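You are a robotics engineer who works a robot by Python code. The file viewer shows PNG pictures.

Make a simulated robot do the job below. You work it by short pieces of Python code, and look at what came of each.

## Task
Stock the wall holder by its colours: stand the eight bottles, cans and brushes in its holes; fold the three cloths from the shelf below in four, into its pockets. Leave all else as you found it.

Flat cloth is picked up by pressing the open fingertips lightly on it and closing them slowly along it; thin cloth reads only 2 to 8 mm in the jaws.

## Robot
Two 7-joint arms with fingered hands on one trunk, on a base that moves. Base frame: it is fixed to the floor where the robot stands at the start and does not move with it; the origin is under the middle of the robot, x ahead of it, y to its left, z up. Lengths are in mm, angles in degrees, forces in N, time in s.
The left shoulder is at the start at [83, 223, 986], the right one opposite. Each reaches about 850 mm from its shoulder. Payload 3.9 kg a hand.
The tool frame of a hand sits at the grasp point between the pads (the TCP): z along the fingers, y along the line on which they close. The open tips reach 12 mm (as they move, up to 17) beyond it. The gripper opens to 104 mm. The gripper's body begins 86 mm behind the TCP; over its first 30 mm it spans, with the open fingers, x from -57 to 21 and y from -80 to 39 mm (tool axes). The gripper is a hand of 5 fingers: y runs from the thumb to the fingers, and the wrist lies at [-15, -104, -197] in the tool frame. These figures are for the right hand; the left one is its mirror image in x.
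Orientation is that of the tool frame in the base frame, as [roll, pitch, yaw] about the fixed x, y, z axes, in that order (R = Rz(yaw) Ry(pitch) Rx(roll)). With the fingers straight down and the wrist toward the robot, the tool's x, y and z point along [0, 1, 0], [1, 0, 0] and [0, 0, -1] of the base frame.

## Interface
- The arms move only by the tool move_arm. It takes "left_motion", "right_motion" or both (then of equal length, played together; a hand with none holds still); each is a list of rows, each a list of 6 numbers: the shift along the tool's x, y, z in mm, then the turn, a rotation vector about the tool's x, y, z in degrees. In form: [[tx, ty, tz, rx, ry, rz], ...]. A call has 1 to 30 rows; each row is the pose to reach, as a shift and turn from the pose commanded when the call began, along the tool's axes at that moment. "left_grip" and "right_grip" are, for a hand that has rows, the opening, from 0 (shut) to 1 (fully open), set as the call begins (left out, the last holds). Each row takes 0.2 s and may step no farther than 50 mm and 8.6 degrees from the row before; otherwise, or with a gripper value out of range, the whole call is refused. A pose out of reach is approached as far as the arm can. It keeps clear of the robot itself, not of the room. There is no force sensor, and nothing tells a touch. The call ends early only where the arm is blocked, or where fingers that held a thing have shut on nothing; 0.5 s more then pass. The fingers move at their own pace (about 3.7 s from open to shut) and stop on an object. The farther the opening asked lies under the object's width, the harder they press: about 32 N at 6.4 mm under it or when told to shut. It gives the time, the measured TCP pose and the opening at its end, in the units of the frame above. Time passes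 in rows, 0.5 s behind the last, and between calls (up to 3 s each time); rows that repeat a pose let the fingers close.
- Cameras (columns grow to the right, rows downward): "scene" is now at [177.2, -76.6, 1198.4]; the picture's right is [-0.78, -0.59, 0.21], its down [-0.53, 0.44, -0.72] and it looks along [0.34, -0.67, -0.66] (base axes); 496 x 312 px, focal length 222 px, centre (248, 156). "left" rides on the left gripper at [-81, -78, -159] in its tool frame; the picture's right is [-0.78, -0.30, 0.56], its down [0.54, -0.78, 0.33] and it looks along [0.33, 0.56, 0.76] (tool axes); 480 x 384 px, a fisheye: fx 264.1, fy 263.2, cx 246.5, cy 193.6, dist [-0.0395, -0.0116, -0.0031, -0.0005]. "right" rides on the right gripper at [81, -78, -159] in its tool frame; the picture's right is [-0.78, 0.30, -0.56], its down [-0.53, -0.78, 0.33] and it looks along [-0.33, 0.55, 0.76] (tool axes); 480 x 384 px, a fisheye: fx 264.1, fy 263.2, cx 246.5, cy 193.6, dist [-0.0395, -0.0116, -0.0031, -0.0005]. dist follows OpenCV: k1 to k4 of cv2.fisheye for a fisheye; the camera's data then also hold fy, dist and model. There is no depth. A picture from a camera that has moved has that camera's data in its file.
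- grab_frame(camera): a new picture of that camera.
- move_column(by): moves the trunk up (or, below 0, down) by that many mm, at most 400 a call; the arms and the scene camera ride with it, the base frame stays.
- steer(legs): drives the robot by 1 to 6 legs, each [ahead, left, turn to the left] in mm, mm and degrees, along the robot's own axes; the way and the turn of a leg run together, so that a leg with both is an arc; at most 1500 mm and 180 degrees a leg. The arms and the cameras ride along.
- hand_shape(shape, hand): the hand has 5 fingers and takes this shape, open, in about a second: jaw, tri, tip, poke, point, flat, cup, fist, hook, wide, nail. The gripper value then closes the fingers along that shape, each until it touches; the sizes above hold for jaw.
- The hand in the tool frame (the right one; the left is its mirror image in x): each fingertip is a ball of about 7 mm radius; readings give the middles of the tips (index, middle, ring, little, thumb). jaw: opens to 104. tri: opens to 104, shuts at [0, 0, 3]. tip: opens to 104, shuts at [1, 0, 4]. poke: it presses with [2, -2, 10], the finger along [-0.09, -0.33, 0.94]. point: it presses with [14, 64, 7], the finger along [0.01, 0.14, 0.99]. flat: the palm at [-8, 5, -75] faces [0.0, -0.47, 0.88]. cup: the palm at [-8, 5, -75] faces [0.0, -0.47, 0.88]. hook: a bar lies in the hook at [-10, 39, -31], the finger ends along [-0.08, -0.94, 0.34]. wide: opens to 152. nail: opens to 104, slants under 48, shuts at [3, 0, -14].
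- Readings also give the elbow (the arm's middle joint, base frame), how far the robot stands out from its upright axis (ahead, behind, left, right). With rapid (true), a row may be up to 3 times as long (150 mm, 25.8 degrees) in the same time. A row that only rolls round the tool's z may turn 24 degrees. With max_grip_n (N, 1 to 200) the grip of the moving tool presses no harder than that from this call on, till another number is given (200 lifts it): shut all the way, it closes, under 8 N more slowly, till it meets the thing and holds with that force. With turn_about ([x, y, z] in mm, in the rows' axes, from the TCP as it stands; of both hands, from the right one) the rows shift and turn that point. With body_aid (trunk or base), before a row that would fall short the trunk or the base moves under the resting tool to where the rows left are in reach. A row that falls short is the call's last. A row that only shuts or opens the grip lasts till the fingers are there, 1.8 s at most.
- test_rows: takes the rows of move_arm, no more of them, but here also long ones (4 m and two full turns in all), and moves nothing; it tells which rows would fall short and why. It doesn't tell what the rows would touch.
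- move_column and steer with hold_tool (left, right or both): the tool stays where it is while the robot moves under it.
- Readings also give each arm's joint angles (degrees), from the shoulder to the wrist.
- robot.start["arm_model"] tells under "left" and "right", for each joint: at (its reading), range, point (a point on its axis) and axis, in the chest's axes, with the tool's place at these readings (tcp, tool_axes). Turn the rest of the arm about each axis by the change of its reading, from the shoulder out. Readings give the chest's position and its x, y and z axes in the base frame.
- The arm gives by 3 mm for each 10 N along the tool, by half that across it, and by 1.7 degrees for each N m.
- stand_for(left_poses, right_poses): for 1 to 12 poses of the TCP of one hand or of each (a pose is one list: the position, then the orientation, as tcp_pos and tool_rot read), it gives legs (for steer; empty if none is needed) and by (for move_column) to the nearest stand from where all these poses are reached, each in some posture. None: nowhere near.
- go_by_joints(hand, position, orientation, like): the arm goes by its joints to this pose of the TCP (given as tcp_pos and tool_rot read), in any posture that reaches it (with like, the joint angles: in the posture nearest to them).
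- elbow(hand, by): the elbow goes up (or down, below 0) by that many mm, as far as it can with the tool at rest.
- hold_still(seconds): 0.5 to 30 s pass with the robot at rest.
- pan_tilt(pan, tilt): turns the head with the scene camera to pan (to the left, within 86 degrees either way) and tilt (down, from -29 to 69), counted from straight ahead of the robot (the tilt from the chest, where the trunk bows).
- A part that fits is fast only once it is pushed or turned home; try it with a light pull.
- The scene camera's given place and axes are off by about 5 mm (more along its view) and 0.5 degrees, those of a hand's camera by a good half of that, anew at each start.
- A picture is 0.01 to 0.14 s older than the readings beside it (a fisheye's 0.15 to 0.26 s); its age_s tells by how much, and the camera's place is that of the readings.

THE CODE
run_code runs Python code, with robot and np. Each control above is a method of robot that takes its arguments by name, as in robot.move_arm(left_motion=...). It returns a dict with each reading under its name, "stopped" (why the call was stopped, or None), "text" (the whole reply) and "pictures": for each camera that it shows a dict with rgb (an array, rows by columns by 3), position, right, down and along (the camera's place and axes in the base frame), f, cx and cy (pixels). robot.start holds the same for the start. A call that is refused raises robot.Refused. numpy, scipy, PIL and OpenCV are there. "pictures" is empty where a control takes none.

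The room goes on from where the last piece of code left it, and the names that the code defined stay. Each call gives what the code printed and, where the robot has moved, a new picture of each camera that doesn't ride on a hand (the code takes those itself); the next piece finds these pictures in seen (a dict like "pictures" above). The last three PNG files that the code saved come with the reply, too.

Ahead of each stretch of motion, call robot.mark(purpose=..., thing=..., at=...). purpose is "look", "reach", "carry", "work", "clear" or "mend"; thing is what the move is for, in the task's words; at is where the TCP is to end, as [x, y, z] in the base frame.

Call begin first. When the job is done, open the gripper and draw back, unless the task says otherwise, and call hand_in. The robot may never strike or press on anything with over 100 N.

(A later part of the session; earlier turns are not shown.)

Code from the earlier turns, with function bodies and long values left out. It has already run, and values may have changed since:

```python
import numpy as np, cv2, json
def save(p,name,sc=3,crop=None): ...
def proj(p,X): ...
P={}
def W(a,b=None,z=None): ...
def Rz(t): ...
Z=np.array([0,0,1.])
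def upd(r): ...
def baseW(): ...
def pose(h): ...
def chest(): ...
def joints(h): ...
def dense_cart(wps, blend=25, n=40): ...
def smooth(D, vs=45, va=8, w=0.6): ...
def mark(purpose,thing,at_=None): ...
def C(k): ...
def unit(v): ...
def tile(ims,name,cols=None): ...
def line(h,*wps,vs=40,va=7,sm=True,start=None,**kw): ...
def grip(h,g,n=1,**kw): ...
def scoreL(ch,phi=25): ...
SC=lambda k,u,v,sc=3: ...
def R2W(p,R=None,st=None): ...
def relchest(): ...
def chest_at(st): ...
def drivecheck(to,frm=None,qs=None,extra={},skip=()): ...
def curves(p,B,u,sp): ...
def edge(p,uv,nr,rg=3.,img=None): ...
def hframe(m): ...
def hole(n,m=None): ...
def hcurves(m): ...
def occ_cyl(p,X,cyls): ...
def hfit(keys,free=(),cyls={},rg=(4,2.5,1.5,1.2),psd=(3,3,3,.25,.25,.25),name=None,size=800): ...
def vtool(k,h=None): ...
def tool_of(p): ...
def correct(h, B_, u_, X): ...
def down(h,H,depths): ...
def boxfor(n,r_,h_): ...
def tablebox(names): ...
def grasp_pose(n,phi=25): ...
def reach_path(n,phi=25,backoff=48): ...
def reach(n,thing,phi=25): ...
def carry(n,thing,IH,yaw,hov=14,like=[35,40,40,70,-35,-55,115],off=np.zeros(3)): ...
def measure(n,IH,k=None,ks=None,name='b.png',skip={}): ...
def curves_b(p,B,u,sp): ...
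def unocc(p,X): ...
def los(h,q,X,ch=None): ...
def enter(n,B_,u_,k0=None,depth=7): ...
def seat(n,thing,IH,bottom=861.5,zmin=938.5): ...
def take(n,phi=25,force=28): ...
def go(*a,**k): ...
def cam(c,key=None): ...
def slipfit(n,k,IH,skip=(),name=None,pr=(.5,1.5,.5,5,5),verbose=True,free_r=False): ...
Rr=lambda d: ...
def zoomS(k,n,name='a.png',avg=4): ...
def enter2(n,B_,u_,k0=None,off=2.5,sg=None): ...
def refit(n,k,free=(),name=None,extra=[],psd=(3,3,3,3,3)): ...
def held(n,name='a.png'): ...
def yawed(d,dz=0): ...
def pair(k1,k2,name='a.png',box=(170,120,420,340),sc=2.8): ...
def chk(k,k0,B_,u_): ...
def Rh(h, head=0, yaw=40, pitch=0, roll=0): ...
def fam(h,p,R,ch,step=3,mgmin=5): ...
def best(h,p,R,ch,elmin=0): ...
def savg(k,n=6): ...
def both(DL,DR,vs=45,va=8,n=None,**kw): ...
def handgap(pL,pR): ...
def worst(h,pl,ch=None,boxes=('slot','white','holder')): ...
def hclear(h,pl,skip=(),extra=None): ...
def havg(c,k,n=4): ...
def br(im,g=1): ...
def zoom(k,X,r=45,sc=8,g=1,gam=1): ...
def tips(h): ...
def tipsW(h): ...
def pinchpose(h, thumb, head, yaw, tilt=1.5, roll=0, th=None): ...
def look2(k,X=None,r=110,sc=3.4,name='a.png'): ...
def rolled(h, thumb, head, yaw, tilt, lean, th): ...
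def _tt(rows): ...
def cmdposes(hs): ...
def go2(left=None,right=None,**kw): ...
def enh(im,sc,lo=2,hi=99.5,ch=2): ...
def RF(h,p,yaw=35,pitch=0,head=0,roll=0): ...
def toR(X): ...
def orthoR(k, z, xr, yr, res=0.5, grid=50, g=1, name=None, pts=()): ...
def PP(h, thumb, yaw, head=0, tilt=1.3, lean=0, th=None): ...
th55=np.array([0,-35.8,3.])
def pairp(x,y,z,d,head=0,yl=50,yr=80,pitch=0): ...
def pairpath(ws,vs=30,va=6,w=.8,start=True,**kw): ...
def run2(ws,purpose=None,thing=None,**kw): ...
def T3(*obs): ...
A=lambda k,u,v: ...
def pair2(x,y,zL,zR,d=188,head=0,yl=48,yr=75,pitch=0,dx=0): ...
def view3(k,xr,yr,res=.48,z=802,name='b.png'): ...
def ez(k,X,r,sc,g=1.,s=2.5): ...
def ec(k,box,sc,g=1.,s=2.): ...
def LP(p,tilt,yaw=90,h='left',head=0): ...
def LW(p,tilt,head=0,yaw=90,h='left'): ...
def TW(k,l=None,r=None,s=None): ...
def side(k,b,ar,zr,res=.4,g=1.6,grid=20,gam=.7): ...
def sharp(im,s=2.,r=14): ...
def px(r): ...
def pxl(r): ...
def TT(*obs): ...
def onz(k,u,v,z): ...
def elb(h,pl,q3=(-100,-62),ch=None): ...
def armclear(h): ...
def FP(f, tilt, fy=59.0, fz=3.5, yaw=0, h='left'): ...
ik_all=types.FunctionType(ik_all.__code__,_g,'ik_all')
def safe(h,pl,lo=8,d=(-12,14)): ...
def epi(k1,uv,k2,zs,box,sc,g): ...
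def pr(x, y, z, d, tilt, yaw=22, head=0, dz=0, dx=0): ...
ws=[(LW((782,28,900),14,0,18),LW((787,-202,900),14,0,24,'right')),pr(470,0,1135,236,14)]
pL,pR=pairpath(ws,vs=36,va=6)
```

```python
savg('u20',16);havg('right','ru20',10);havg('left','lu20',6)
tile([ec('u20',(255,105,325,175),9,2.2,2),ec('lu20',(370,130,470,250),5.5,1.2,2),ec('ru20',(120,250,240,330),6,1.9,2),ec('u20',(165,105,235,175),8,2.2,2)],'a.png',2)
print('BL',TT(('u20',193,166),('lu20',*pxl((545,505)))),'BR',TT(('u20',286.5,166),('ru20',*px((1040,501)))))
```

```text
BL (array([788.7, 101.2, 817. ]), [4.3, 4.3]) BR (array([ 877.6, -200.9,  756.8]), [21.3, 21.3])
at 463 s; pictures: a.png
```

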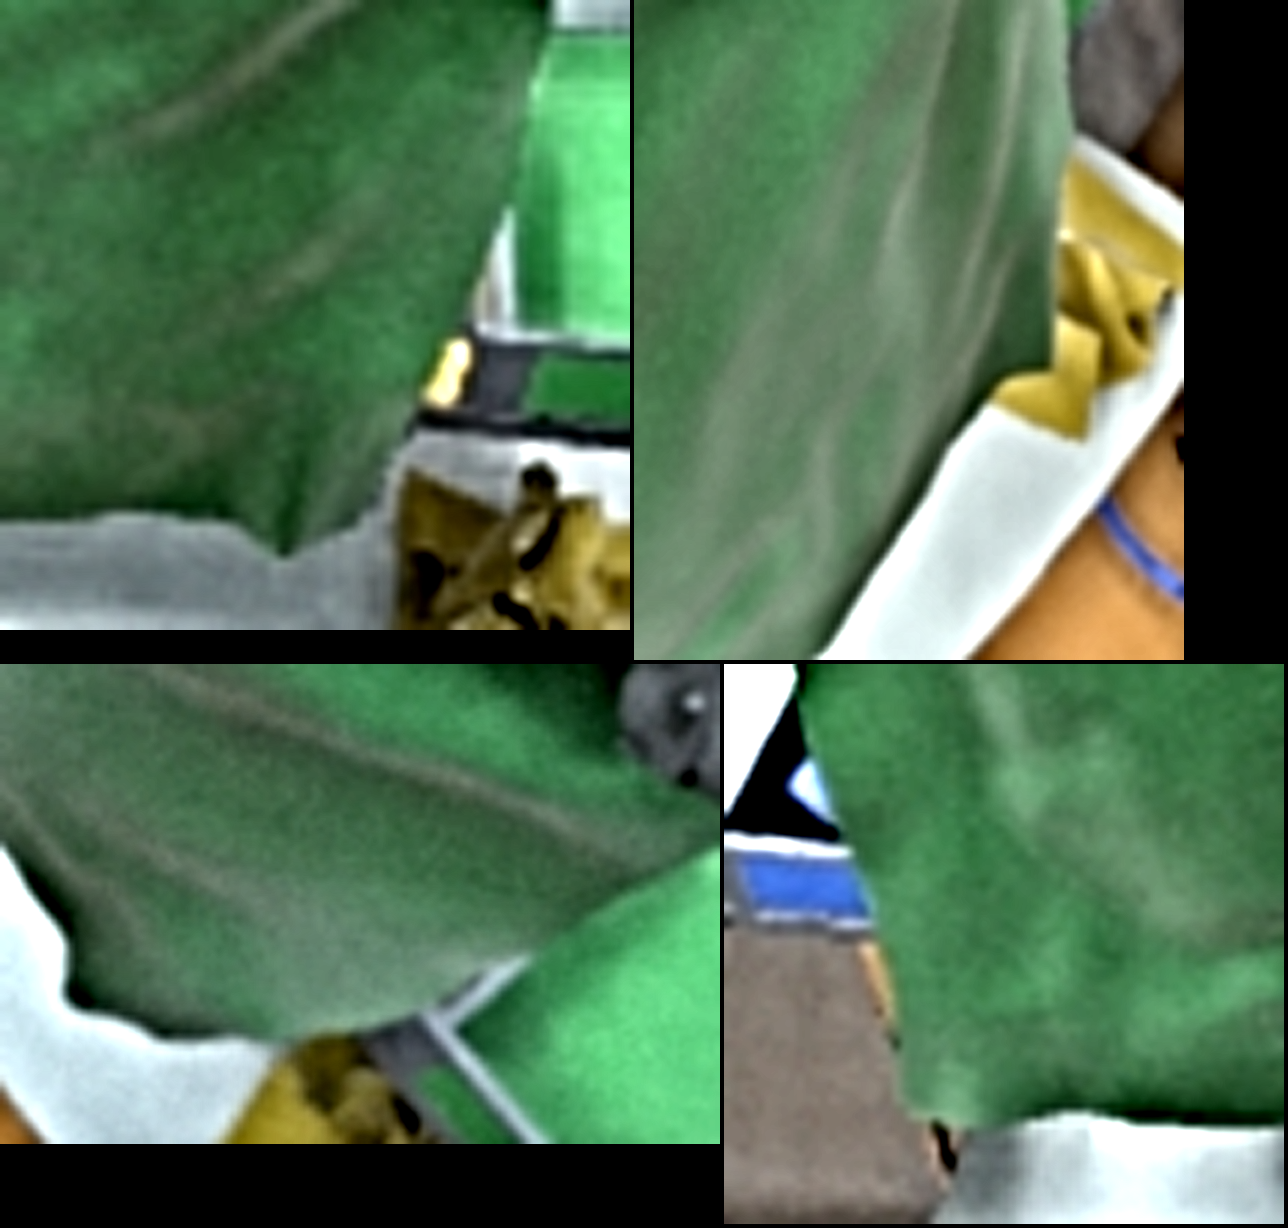

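```python
def front(k,x,yr,zr,res=.6,g=1.6,grid=50,st=None):
    p=C(k);st=P[k].get('bw',baseW()) if st is None else st;y=np.arange(yr[1],yr[0],-res);z=np.arange(zr[1],zr[0],-res);Zz,Y=np.meshgrid(z,y,indexing='ij')
    X=np.stack([np.full_like(Y,x),Y,Zz],-1)@Rz(np.radians(st[2])).T+[st[0],st[1],0];uv=proj(p,W(X)).astype(np.float32);im=br(cv2.remap(np.ascontiguousarray(p['rgb']),uv[...,0],uv[...,1],cv2.INTER_CUBIC),g);ov=im.copy()
    for yy in range(int(np.ceil(yr[0]/grid))*grid,int(yr[1]),grid): u=int((yr[1]-yy)/res);cv2.line(ov,(u,0),(u,im.shape[0]),(0,255,255),1);cv2.putText(im,str(yy),(u-14,12),0,.42,(255,60,0),1)
    for zz in range(int(np.ceil(zr[0]/grid))*grid,int(zr[1]),grid): v=int((zr[1]-zz)/res);cv2.line(ov,(0,v),(im.shape[1],v),(0,255,255),1);cv2.putText(im,str(zz),(2,v-2),0,.42,(255,60,0),1)
    return cv2.addWeighted(im,.8,ov,.2,0)
tile([front(k,472,(-190,200),(790,1180),.75,g) for k,g in(('u20',2),('lu20',1.1),('ru20',1.7))],'a.png')
```

```text
at 463 s; pictures: a.png
```

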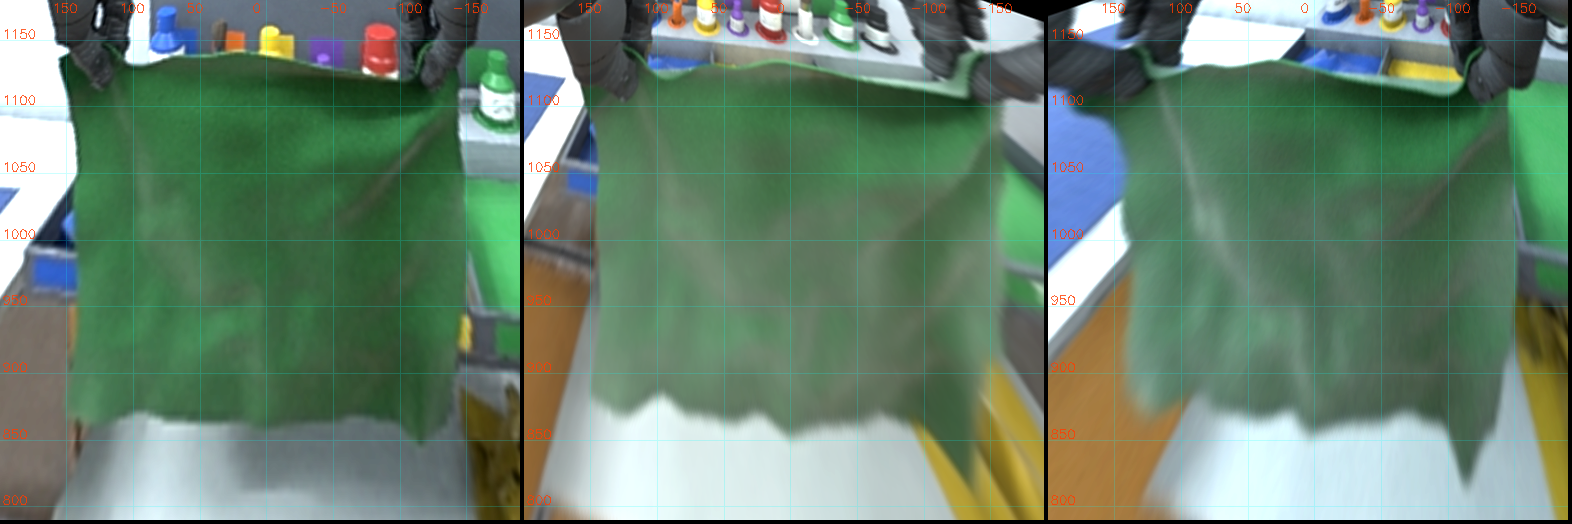

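```python
lg=drivecheck((426,-203,-80))
mark('carry','green cloth',R2W([520,-118,1100],st=np.array([426,-203,-80.])));upd(robot.steer(legs=[lg]));print(baseW())
look2('u21');savg('u21');save(br(P['u21']['rgb'],1.5),'b.png',3)
for q in('u21','lu21','ru21'):P[q]['bw']=baseW()
```

```text
leg [150.8, -9.0, -87.6] min clear L,R,base,torso [197. 200.  49.  17.] at [11 12 12 10]
[ 427.1 -203.8  -81.7]
left [ 615.7 -652.  1135.2] w 0.0 [[-2.9, 5.0, 4.1], [10.8, -1.6, 2.6], [-1.7, -5.7, 3.1]] tipz [1132.4 1132.3 1130.8]
right [ 383.3 -686.9 1134.6] w 0.0 [[4.1, 2.9, 5.1], [-11.1, 0.1, 3.9], [-1.6, -10.7, 3.9]] tipz [1130.4 1130.8 1128.3]
at 469 s; pictures: scene, a.png, b.png
```

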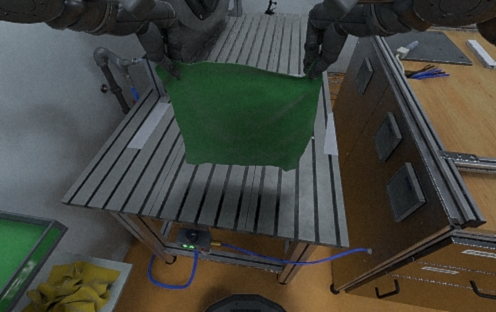

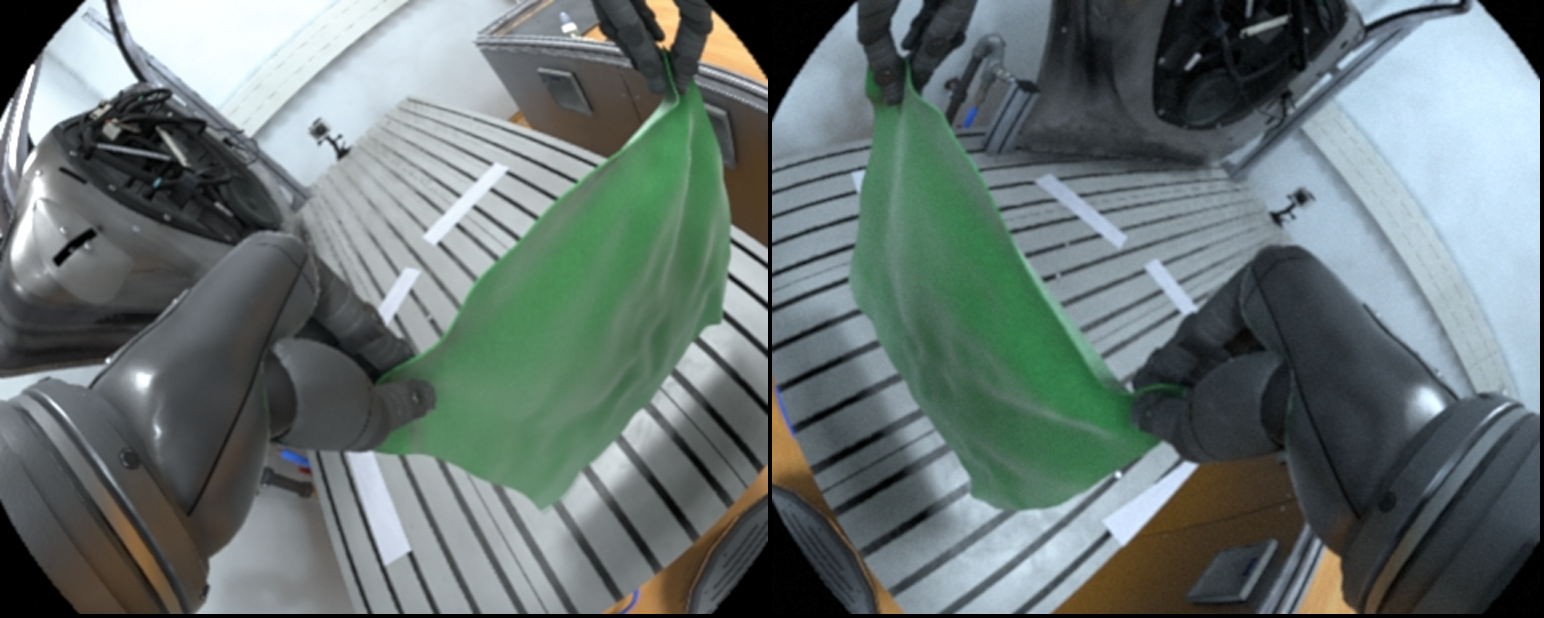

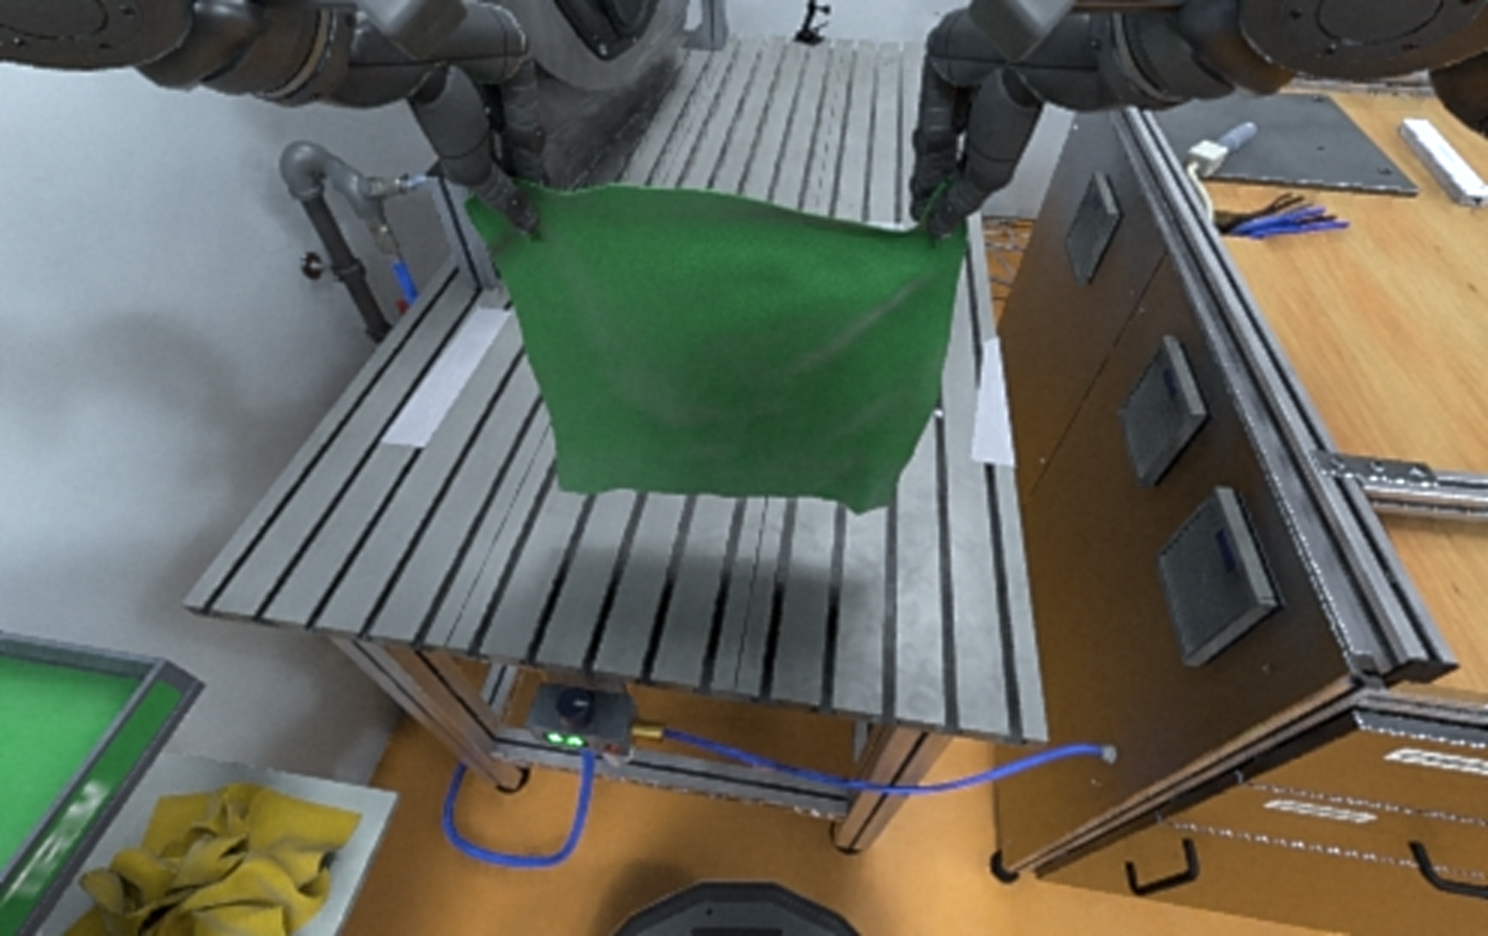

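```python
def runp(ws,purpose=None,thing=None,lo=8,hl=3,skip=('slot','shelf'),**kw):
    pk={k:kw.pop(k) for k in('vs','va','w','ein','eout') if k in kw};pL,pR=pairpath(ws,**pk);g=handgap(pL,pR)
    hc=(hclear('left',pL,skip=skip).min(),hclear('right',pR,skip=skip).min())
    ac=[elb(h,p[::2]+p[-1:],(min(joints(h)[2],-95)-10,max(joints(h)[2],-80)+10)).min() for h,p in(('left',pL),('right',pR))]
    print(len(pL),'gap',g.min(),'hand',hc,'arm',ac)
    r=go2(pL,pR,test=True)
    if not r['text'].startswith('every') or g.min()<5 or min(hc)<hl or min(ac)<lo: raise Exception('reach/gap/clear')
    if purpose: mark(purpose,thing,pR[-1][0])
    return go2(pL,pR,**kw)
runp([pr(488,0,1098,236,12),pr(520,0,1068,236,10),pr(668,0,935,236,8)],'work','green cloth',vs=24)
view3('u22',(440,760),(-200,200),.65)
```

```text
15 gap 89 hand (np.int64(123), np.int64(234)) arm [np.int64(133), np.int64(215)]
every row is in reach
left fingertips at the last pose, as now bent (base frame): [[306.0, -1019.0, 931.0], [321.0, -1020.0, 932.0], [335.0, -1031.0, 935.0], [348.0, -1039.0, 947.0], [313.0, -1010.0, 931.0]]
right fingertips at the last pose, as now bent (base frame): [[85.0, -970.0, 932.0], [70.0, -970.0, 931.0], [54.0, -972.0, 934.0], [38.0, -974.0, 947.0], [78.0, -959.0, 930.0]]
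left at [ 641.9 -848.4  935. ] err [ 1.6 -0.6 -0. ] 0.2 w 0.0 q [ 111.2   27.9 -121.4   77.    83.7  -31.    37.4] t 472.4
right at [ 407.6 -881.8  934.9] err [ 0.8  0.1 -0.1] 0.2 w 0.0 q [ 87.3  31.8 -80.4  77.5  62.7 -53.5  28.8] t 472.4
left [ 640.9 -848.1  935.1] w 0.0 [[-2.9, 5.0, 4.1], [10.8, -1.6, 2.6], [-1.7, -5.7, 3.1]] tipz [931.7 932.3 931.2]
right [ 407.8 -880.8  934.5] w 0.0 [[4.1, 2.9, 5.1], [-11.1, 0.1, 3.9], [-1.4, -8.4, 3.7]] tipz [929.8 930.6 929.7]
at 472 s; pictures: scene, a.png, b.png
```

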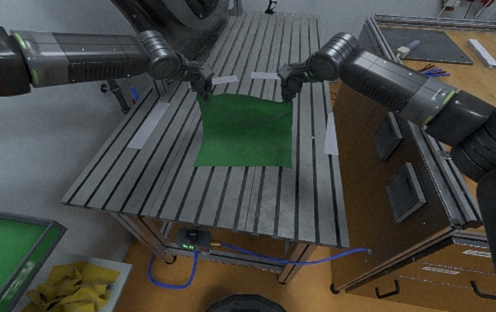

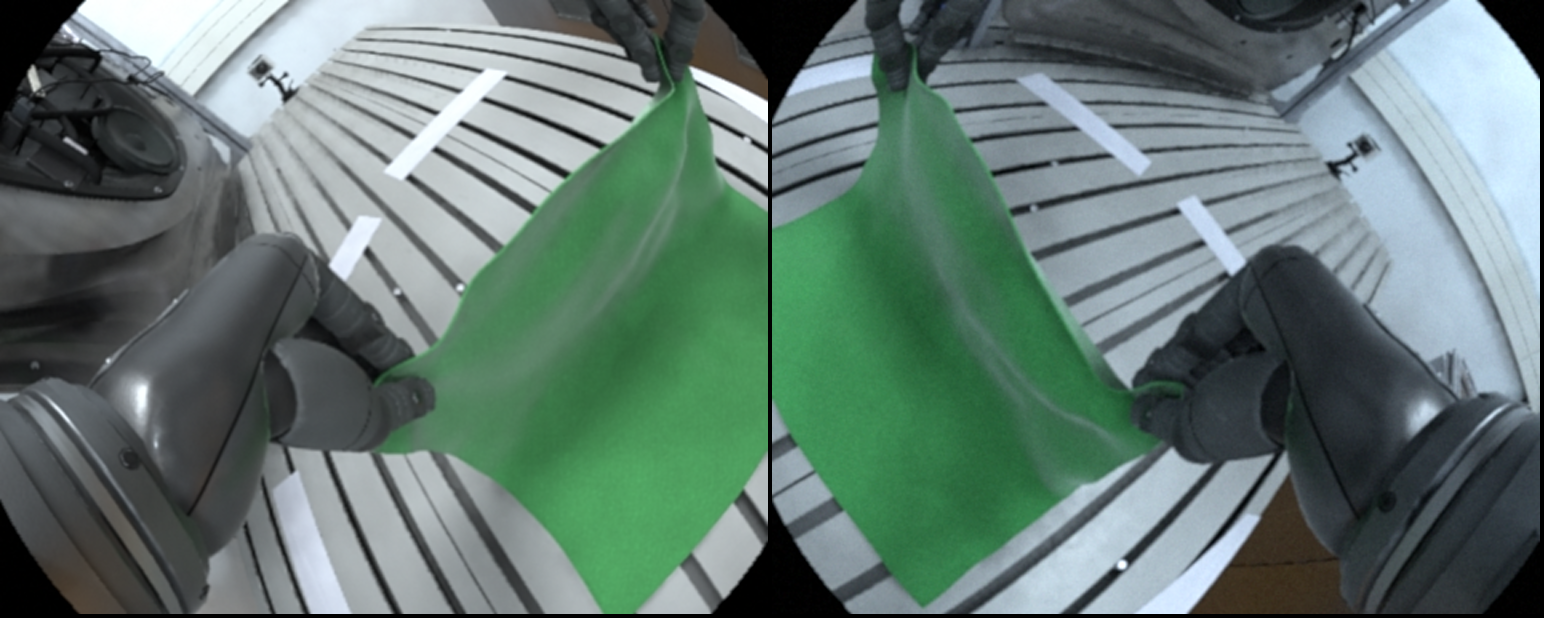

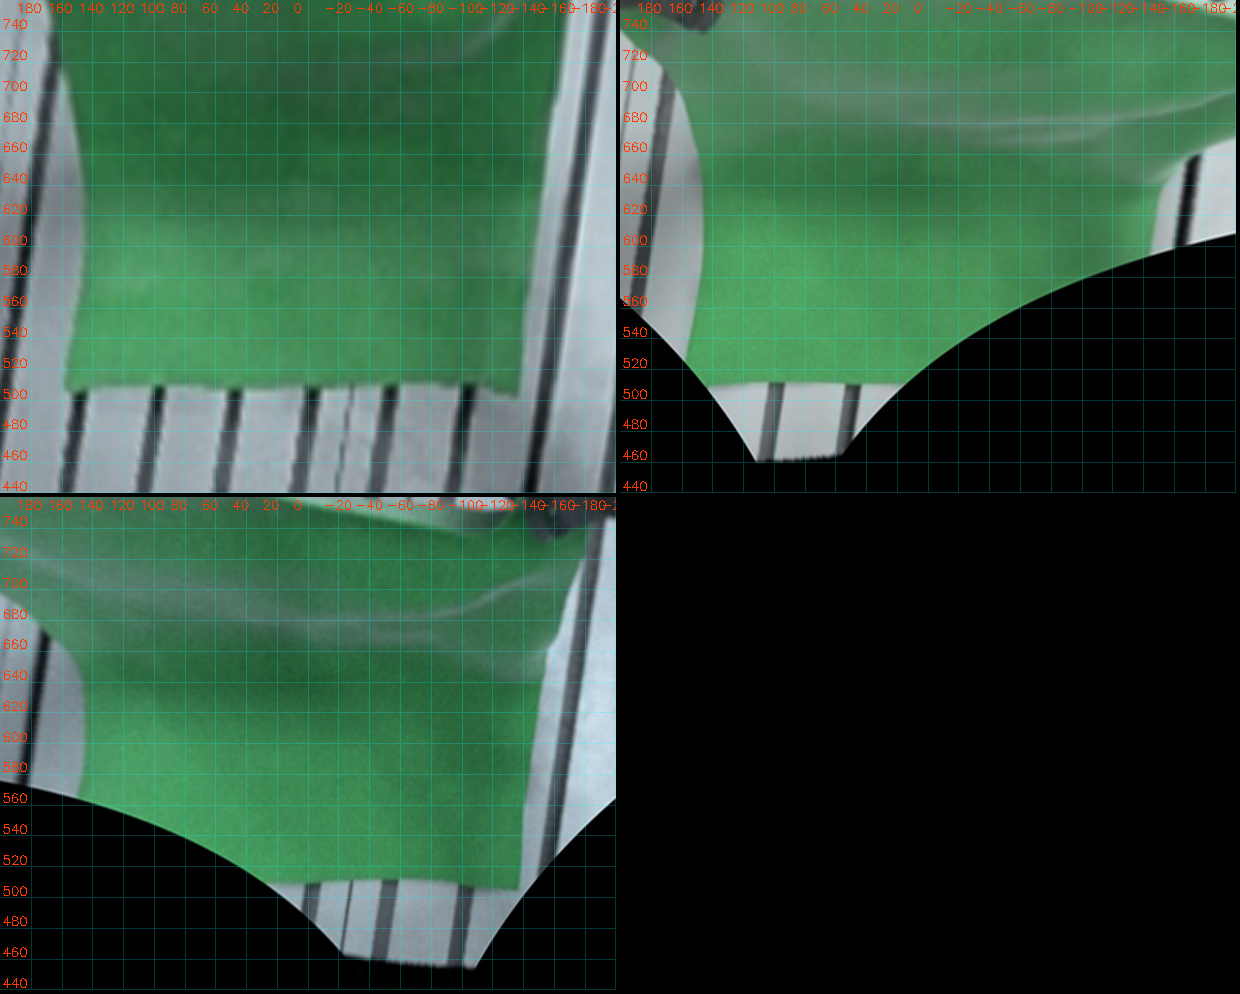

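```python
runp([pr(615,1,897,236,20),pr(562,3,850,236,33),pr(530,4,824,236,40)],vs=20,va=5)
view3('u23',(440,720),(-200,200),.6)
```

```text
12 gap 91 hand (np.int64(128), np.int64(197)) arm [np.int64(5), np.int64(58)]
every row is in reach
left fingertips at the last pose, as now bent (base frame): [[338.0, -886.0, 824.0], [353.0, -888.0, 821.0], [367.0, -897.0, 824.0], [384.0, -900.0, 834.0], [345.0, -879.0, 818.0]]
right fingertips at the last pose, as now bent (base frame): [[118.0, -838.0, 823.0], [103.0, -838.0, 821.0], [87.0, -839.0, 823.0], [69.0, -835.0, 834.0], [111.0, -830.0, 815.0]]
Traceback (most recent call last):
  File "code214", line 1, in <module>
    runp([pr(615,1,897,236,20),pr(562,3,850,236,33),pr(530,4,824,236,40)],vs=20,va=5)
    ~~~~^^^^^^^^^^^^^^^^^^^^^^^^^^^^^^^^^^^^^^^^^^^^^^^^^^^^^^^^^^^^^^^^^^^^^^^^^^^^^
  File "code213", line 7, in runp
    if not r['text'].startswith('every') or g.min()<5 or min(hc)<hl or min(ac)<lo: raise Exception('reach/gap/clear')
                                                                                   ^^^^^^^^^^^^^^^^^^^^^^^^^^^^^^^^^^
Exception: reach/gap/clear
at 472 s; pictures: scene
```

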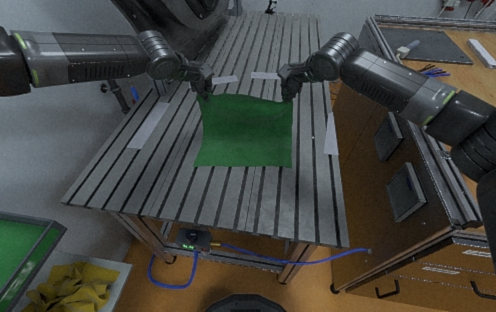

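```python
for t in(40,35):
    L_,R_=pr(530,4,824,236,t);Q,el,mg=ik_all('left',*L_,chest());k=(Q[:,2]<-60)&(Q[:,1]<100)&(Q[:,5]<0)
    print(np.c_[Q[k],el[k],mg[k]].round()[::2]);print([elb('left',[L_],(q-6,q+6)) for q in(-70,-80,-90,-100,-110,-120)])
```

```text
[[  38.   49.  -63.  114.  -23.  -36.   79.  905. -304.  943.   30.]
 [  52.   52.  -82.  114.  -29.  -41.   94.  920. -333.  984.   30.]
 [  68.   52. -101.  114.  -32.  -46.  107.  923. -363. 1027.   30.]
 [  82.   48. -119.  114.  -34.  -52.  119.  916. -394. 1069.   28.]
 [  93.   42. -134.  114.  -34.  -57.  129.  898. -425. 1108.   13.]
 [ 101.   35. -146.  114.  -33.  -63.  139.  870. -453. 1143.    1.]]
[array([5]), array([19]), array([34]), array([49]), array([58]), array([58])]
[[  41.   49.  -64.  114.  -11.  -39.   70.  906. -314.  949.   30.]
 [  55.   52.  -82.  114.  -17.  -41.   86.  920. -340.  993.   30.]
 [  71.   51. -101.  114.  -21.  -45.  100.  924. -369. 1037.   30.]
 [  85.   48. -119.  114.  -24.  -49.  114.  916. -398. 1081.   28.]
 [  96.   42. -134.  114.  -26.  -53.  126.  897. -426. 1122.   13.]
 [ 104.   35. -146.  114.  -27.  -58.  137.  869. -453. 1158.    1.]]
[array([15]), array([30]), array([45]), array([61]), array([72]), array([76])]
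at 472 s; pictures: none, as the robot has not moved
```

```python
runp([pr(615,1,897,236,19),pr(562,3,850,236,31),pr(530,4,823,236,37)],vs=20,va=5);print(armclear('left'),armclear('right'))
view3('u23',(440,720),(-200,200),.6)
```

```text
12 gap 91 hand (np.int64(128), np.int64(200)) arm [np.int64(11), np.int64(68)]
every row is in reach
left fingertips at the last pose, as now bent (base frame): [[338.0, -886.0, 822.0], [353.0, -888.0, 820.0], [367.0, -897.0, 823.0], [384.0, -900.0, 834.0], [345.0, -878.0, 817.0]]
right fingertips at the last pose, as now bent (base frame): [[118.0, -838.0, 822.0], [103.0, -838.0, 820.0], [87.0, -839.0, 822.0], [70.0, -835.0, 833.0], [111.0, -829.0, 814.0]]
left at [ 625.8 -710.5  823.4] err [ 0.7 -0.2  0.4] 0.2 w 0.0 q [ 68.3  51.8 -99.7 113.9 -25.4 -44.2 102. ] t 475.9
right at [ 392.  -745.2  823. ] err [ 0.3 -0.4 -0. ] 0.3 w 0.0 q [ 44.4  48.7 -70.  113.8 -16.9 -39.7  78.2] t 475.9
[78, 67, 55, 49, 60, 69] [222, 189, 156, 126, 103, 69]
left [ 624.9 -709.8  823.4] w 0.0 [[-2.9, 3.8, 3.7], [10.8, -3.0, 2.4], [-2.7, -6.1, 4.0]] tipz [822.7 819.7 816.5]
right [ 392.5 -744.1  822.3] w 0.0 [[4.1, 2.9, 5.1], [-11.1, 0.1, 3.9], [-1.4, -8.4, 3.7]] tipz [819.9 819.1 814.3]
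at 477 s; pictures: scene, a.png, b.png
```

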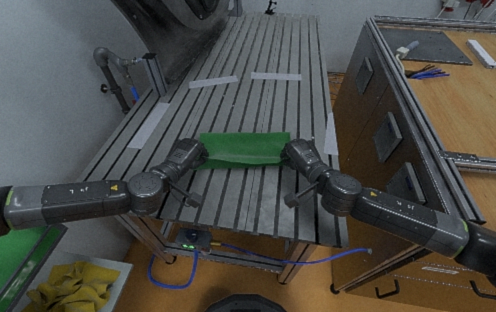

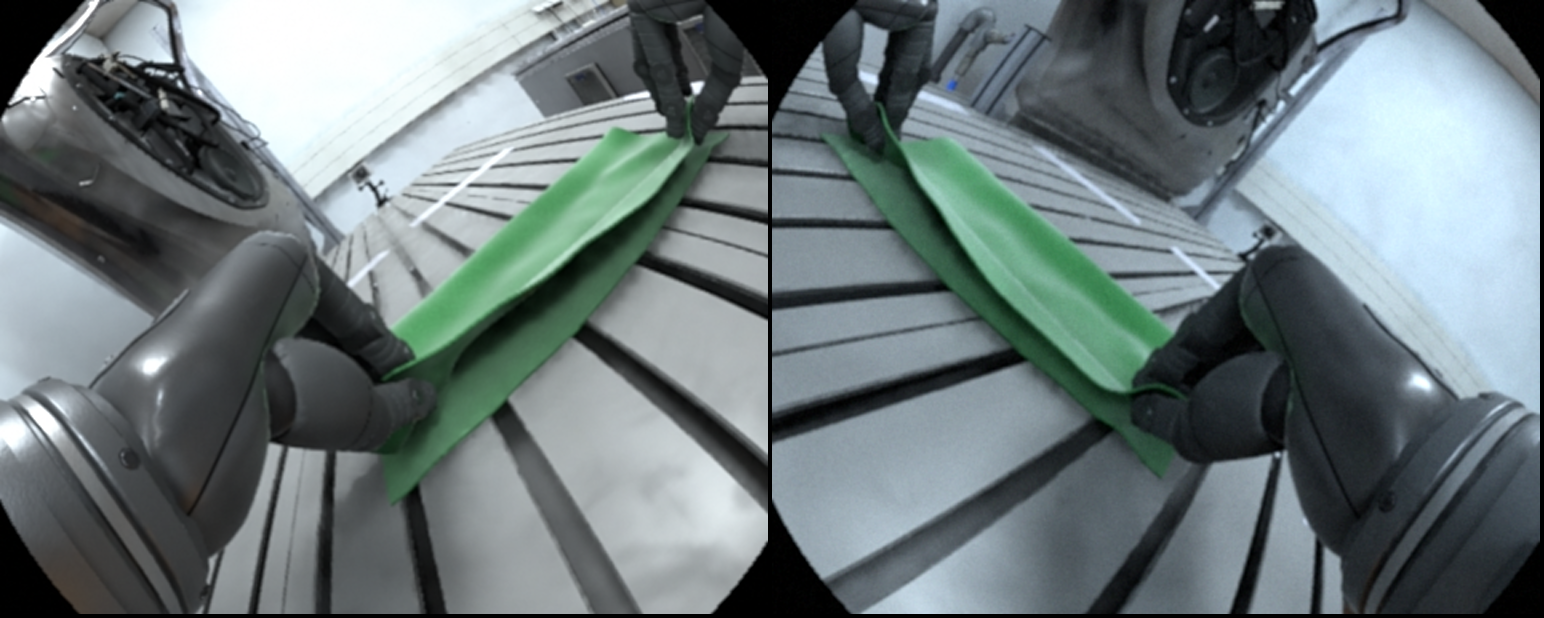

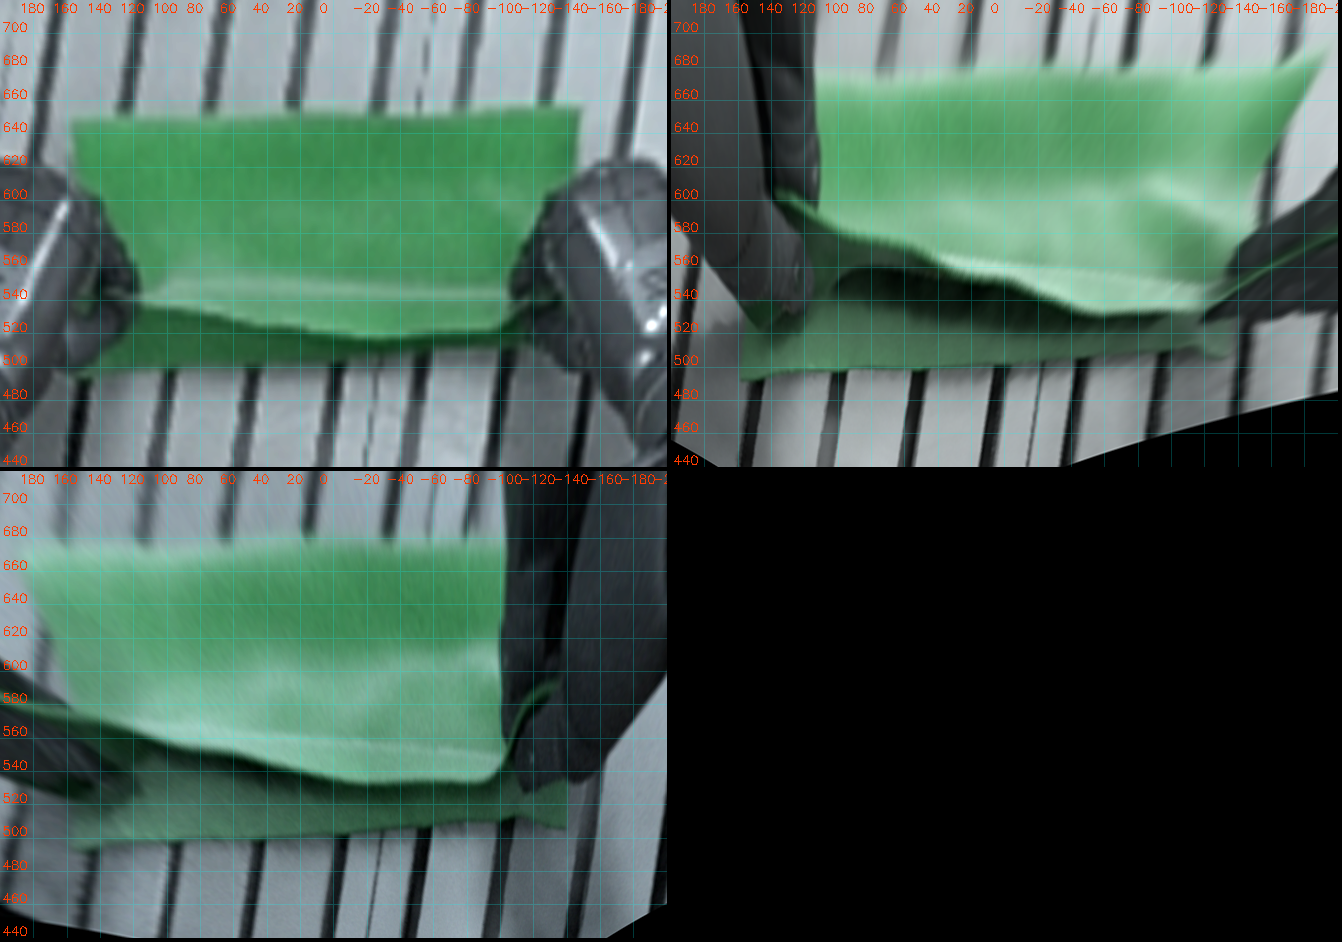

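```python
def relpath(h):
    p,R=pose(h);back=-unit(R[:,1]*[1,1,0])
    return [(p+back*d+Z*u,R) for d,u in[(0,1.5),(0,3.5),(1,5.5),(4,7.5),(10,10),(20,14),(32,22)]]
aL,aR=relpath('left'),relpath('right')
DL=smooth(dense_cart([aL[-1],LP([470,190,900],25,35,'left'),LP([490,250,960],12,45,'left')]));DR=smooth(dense_cart([aR[-1],LP([490,-110,895],22,45,'right'),LP([560,-10,880],2,90,'right')]))
bL,bR=both(DL,DR,vs=35,va=7.5,ein=False);pL,pR=aL+bL,aR+bR
print(len(pL),handgap(pL,pR).min(),hclear('left',pL,skip=('slot',)).min(),hclear('right',pR,skip=('slot',)).min())
if safe('left',pL[::2]) and safe('right',pR[::2]) and go2(pL,pR,test=True)['text'].startswith('every'):
    mark('clear','green cloth',aR[-1][0]);go2(pL[:7],pR[:7],lg=.53,rg=.53)
    mark('reach','green cloth',pR[-1][0]);go2(pL[7:],pR[7:])
    view3('u24',(440,720),(-200,200),.6)
```

```text
19 135 107 179
left arm clear [ 42  45  48  55  81 107 130 158 177 184]
right arm clear [ 69  73  78  90 144 187 189 188 166 169]
every row is in reach
left fingertips at the last pose, as now bent (base frame): [[473.0, -868.0, 957.0], [486.0, -875.0, 957.0], [493.0, -890.0, 960.0], [503.0, -903.0, 972.0], [481.0, -863.0, 955.0]]
right fingertips at the last pose, as now bent (base frame): [[213.0, -881.0, 876.0], [207.0, -895.0, 876.0], [203.0, -911.0, 879.0], [201.0, -927.0, 892.0], [200.0, -884.0, 876.0]]
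left at [ 633.1 -678.7  845.8] err [0.6 0.1 0.4] 0.2 w 55.6 q [  70.1   57.3 -101.1  122.3  -24.1  -46.9  100.3] t 478.6
right at [ 376.6 -716.9  844.6] err [ 0.3 -0.4  0.3] 0.1 w 55.4 q [ 43.2  53.8 -69.1 122.2 -15.6 -43.1  77.5] t 478.6
left at [ 745.4 -652.1  959.5] err [-0.6 -0.  -0.5] 0.2 w 55.6 q [ 128.3   69.3 -130.6  111.2  110.   -30.1  -15.9] t 482.2
right at [ 498.8 -759.7  879.5] err [-0.2 -0.4 -0.5] 0.3 w 55.4 q [ 91.7  20.7 -96.2  65.7 122.7 -56.9 -56.3] t 482.2
left [ 744.6 -651.6  959.4] w 55.6 [[-6.6, 35.8, 4.5], [10.6, 34.7, 3.9], [-0.2, -36.0, 3.3]] tipz [962.3 962.7 948.9]
right [ 498.8 -759.6  879.3] w 55.4 [[5.7, 34.7, 4.6], [-11.0, 34.9, 4.0], [-0.6, -35.8, 2.5]] tipz [876.  876.5 875.5]
at 482 s; pictures: scene, a.png, b.png
```

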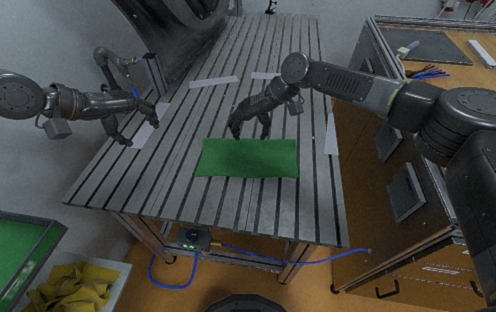

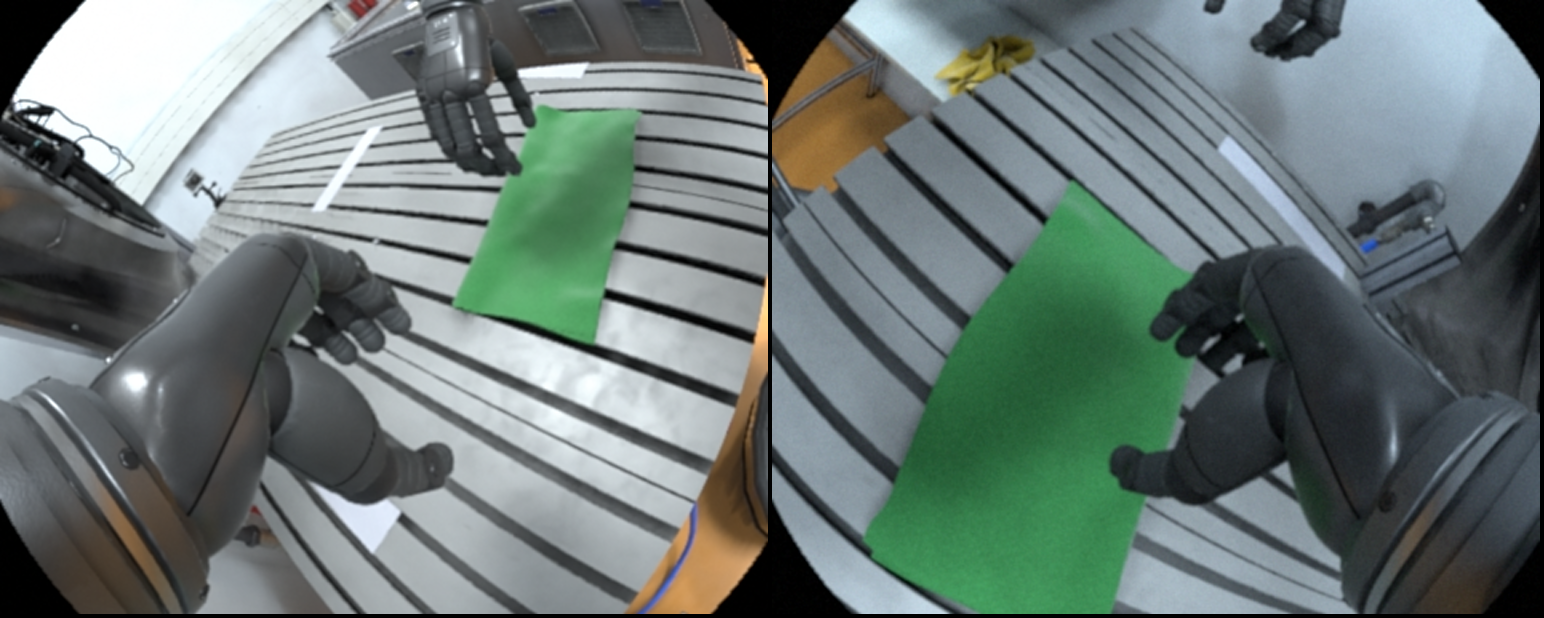

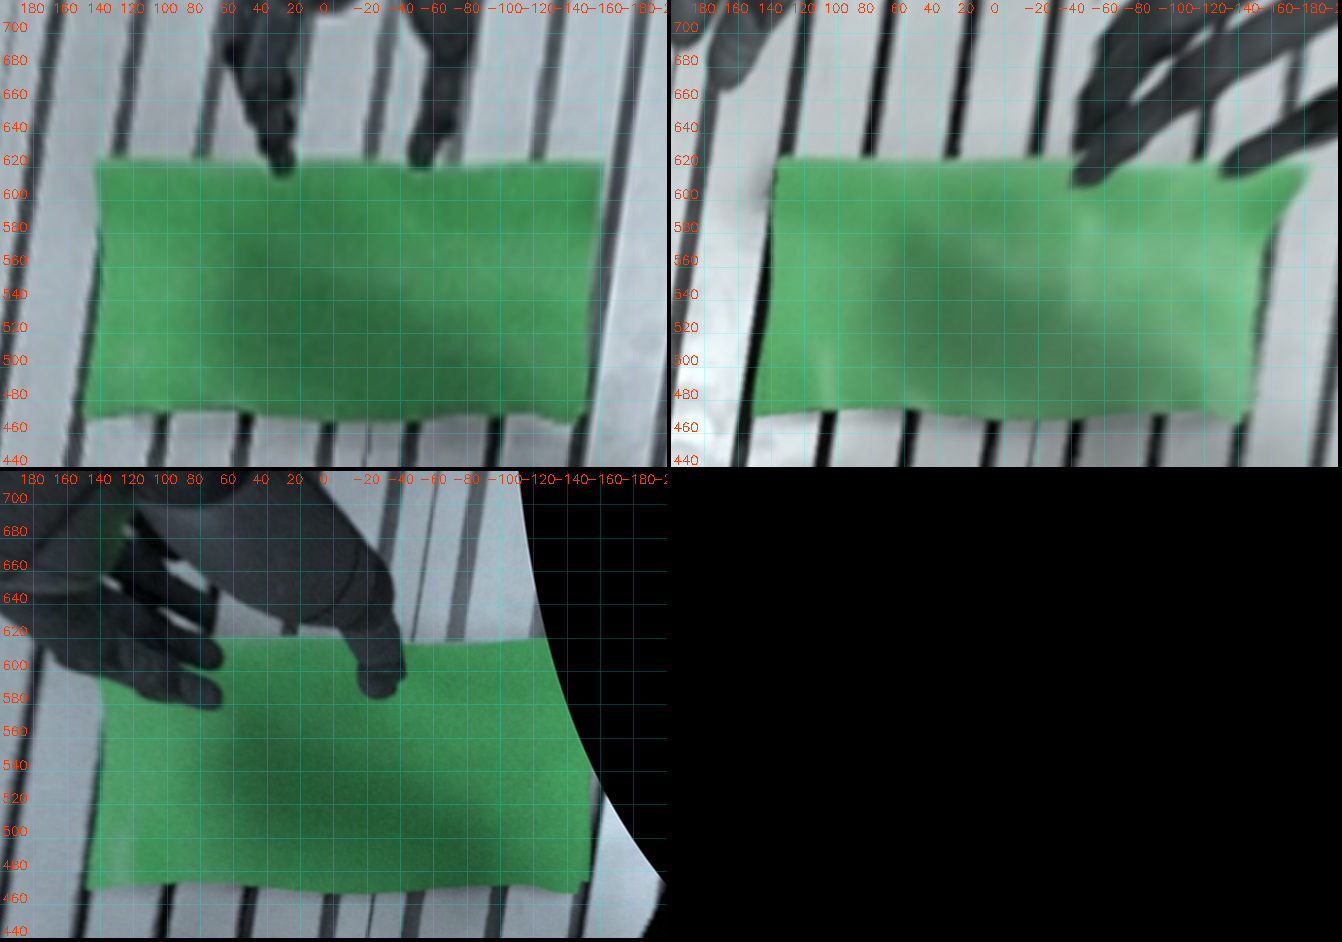

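```python
G=PP('right',[539,-5.5-35.5,804.6],90,tilt=.2,th=th55)
pl=line('right',(G[0]+[0,0,22],G[1]),G,vs=16)
if safe('right',pl[-2:]) and go2(None,pl,test=True)['text'].startswith('every'):
    mark('reach','green cloth',G[0]);go2(None,pl);print(tipsW('right')[:,2])
    mark('work','green cloth',G[0]);grip('right',.25,max_grip_n=15)
    go2(None,[(G[0]+[0,0,3],G[1])]*5,rg=0,max_grip_n=15)
    view3('u25',(440,720),(-200,200),.6)
```

```text
right arm clear [157 154]
every row is in reach
right fingertips at the last pose, as now bent (base frame): [[254.0, -866.0, 804.0], [250.0, -883.0, 804.0], [247.0, -898.0, 807.0], [246.0, -914.0, 820.0], [183.0, -857.0, 805.0]]
right at [ 500.9 -738.7  812.2] err [ 0.2 -0.9  4.5] 0.2 w 55.4 q [ 86.5  20.4 -99.4  68.2 118.6 -50.3 -55.8] t 484.3
[807.8 808.9 809.5]
right w 19.0 [[6.4, 9.9, 1.7], [-11.0, 14.1, 2.2], [0.7, -9.8, 0.0]] t 486.1
right at [ 502.1 -737.7  812.2] err [1.4 0.1 1.5] 0.1 w 6.0 q [ 86.6  20.3 -99.4  68.6 118.4 -50.3 -55.3] t 488.3
left [ 744.7 -651.4  959.4] w 55.6 [[-6.6, 35.8, 4.5], [10.6, 34.7, 3.9], [-0.2, -36.0, 3.3]] tipz [962.4 962.7 948.9]
right [ 502.1 -737.7  812.1] w 6.0 [[6.1, 7.3, 3.2], [-11.4, 7.2, 2.8], [0.7, -7.9, 0.1]] tipz [809.  809.3 812. ]
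at 488 s; pictures: scene, a.png, b.png
```

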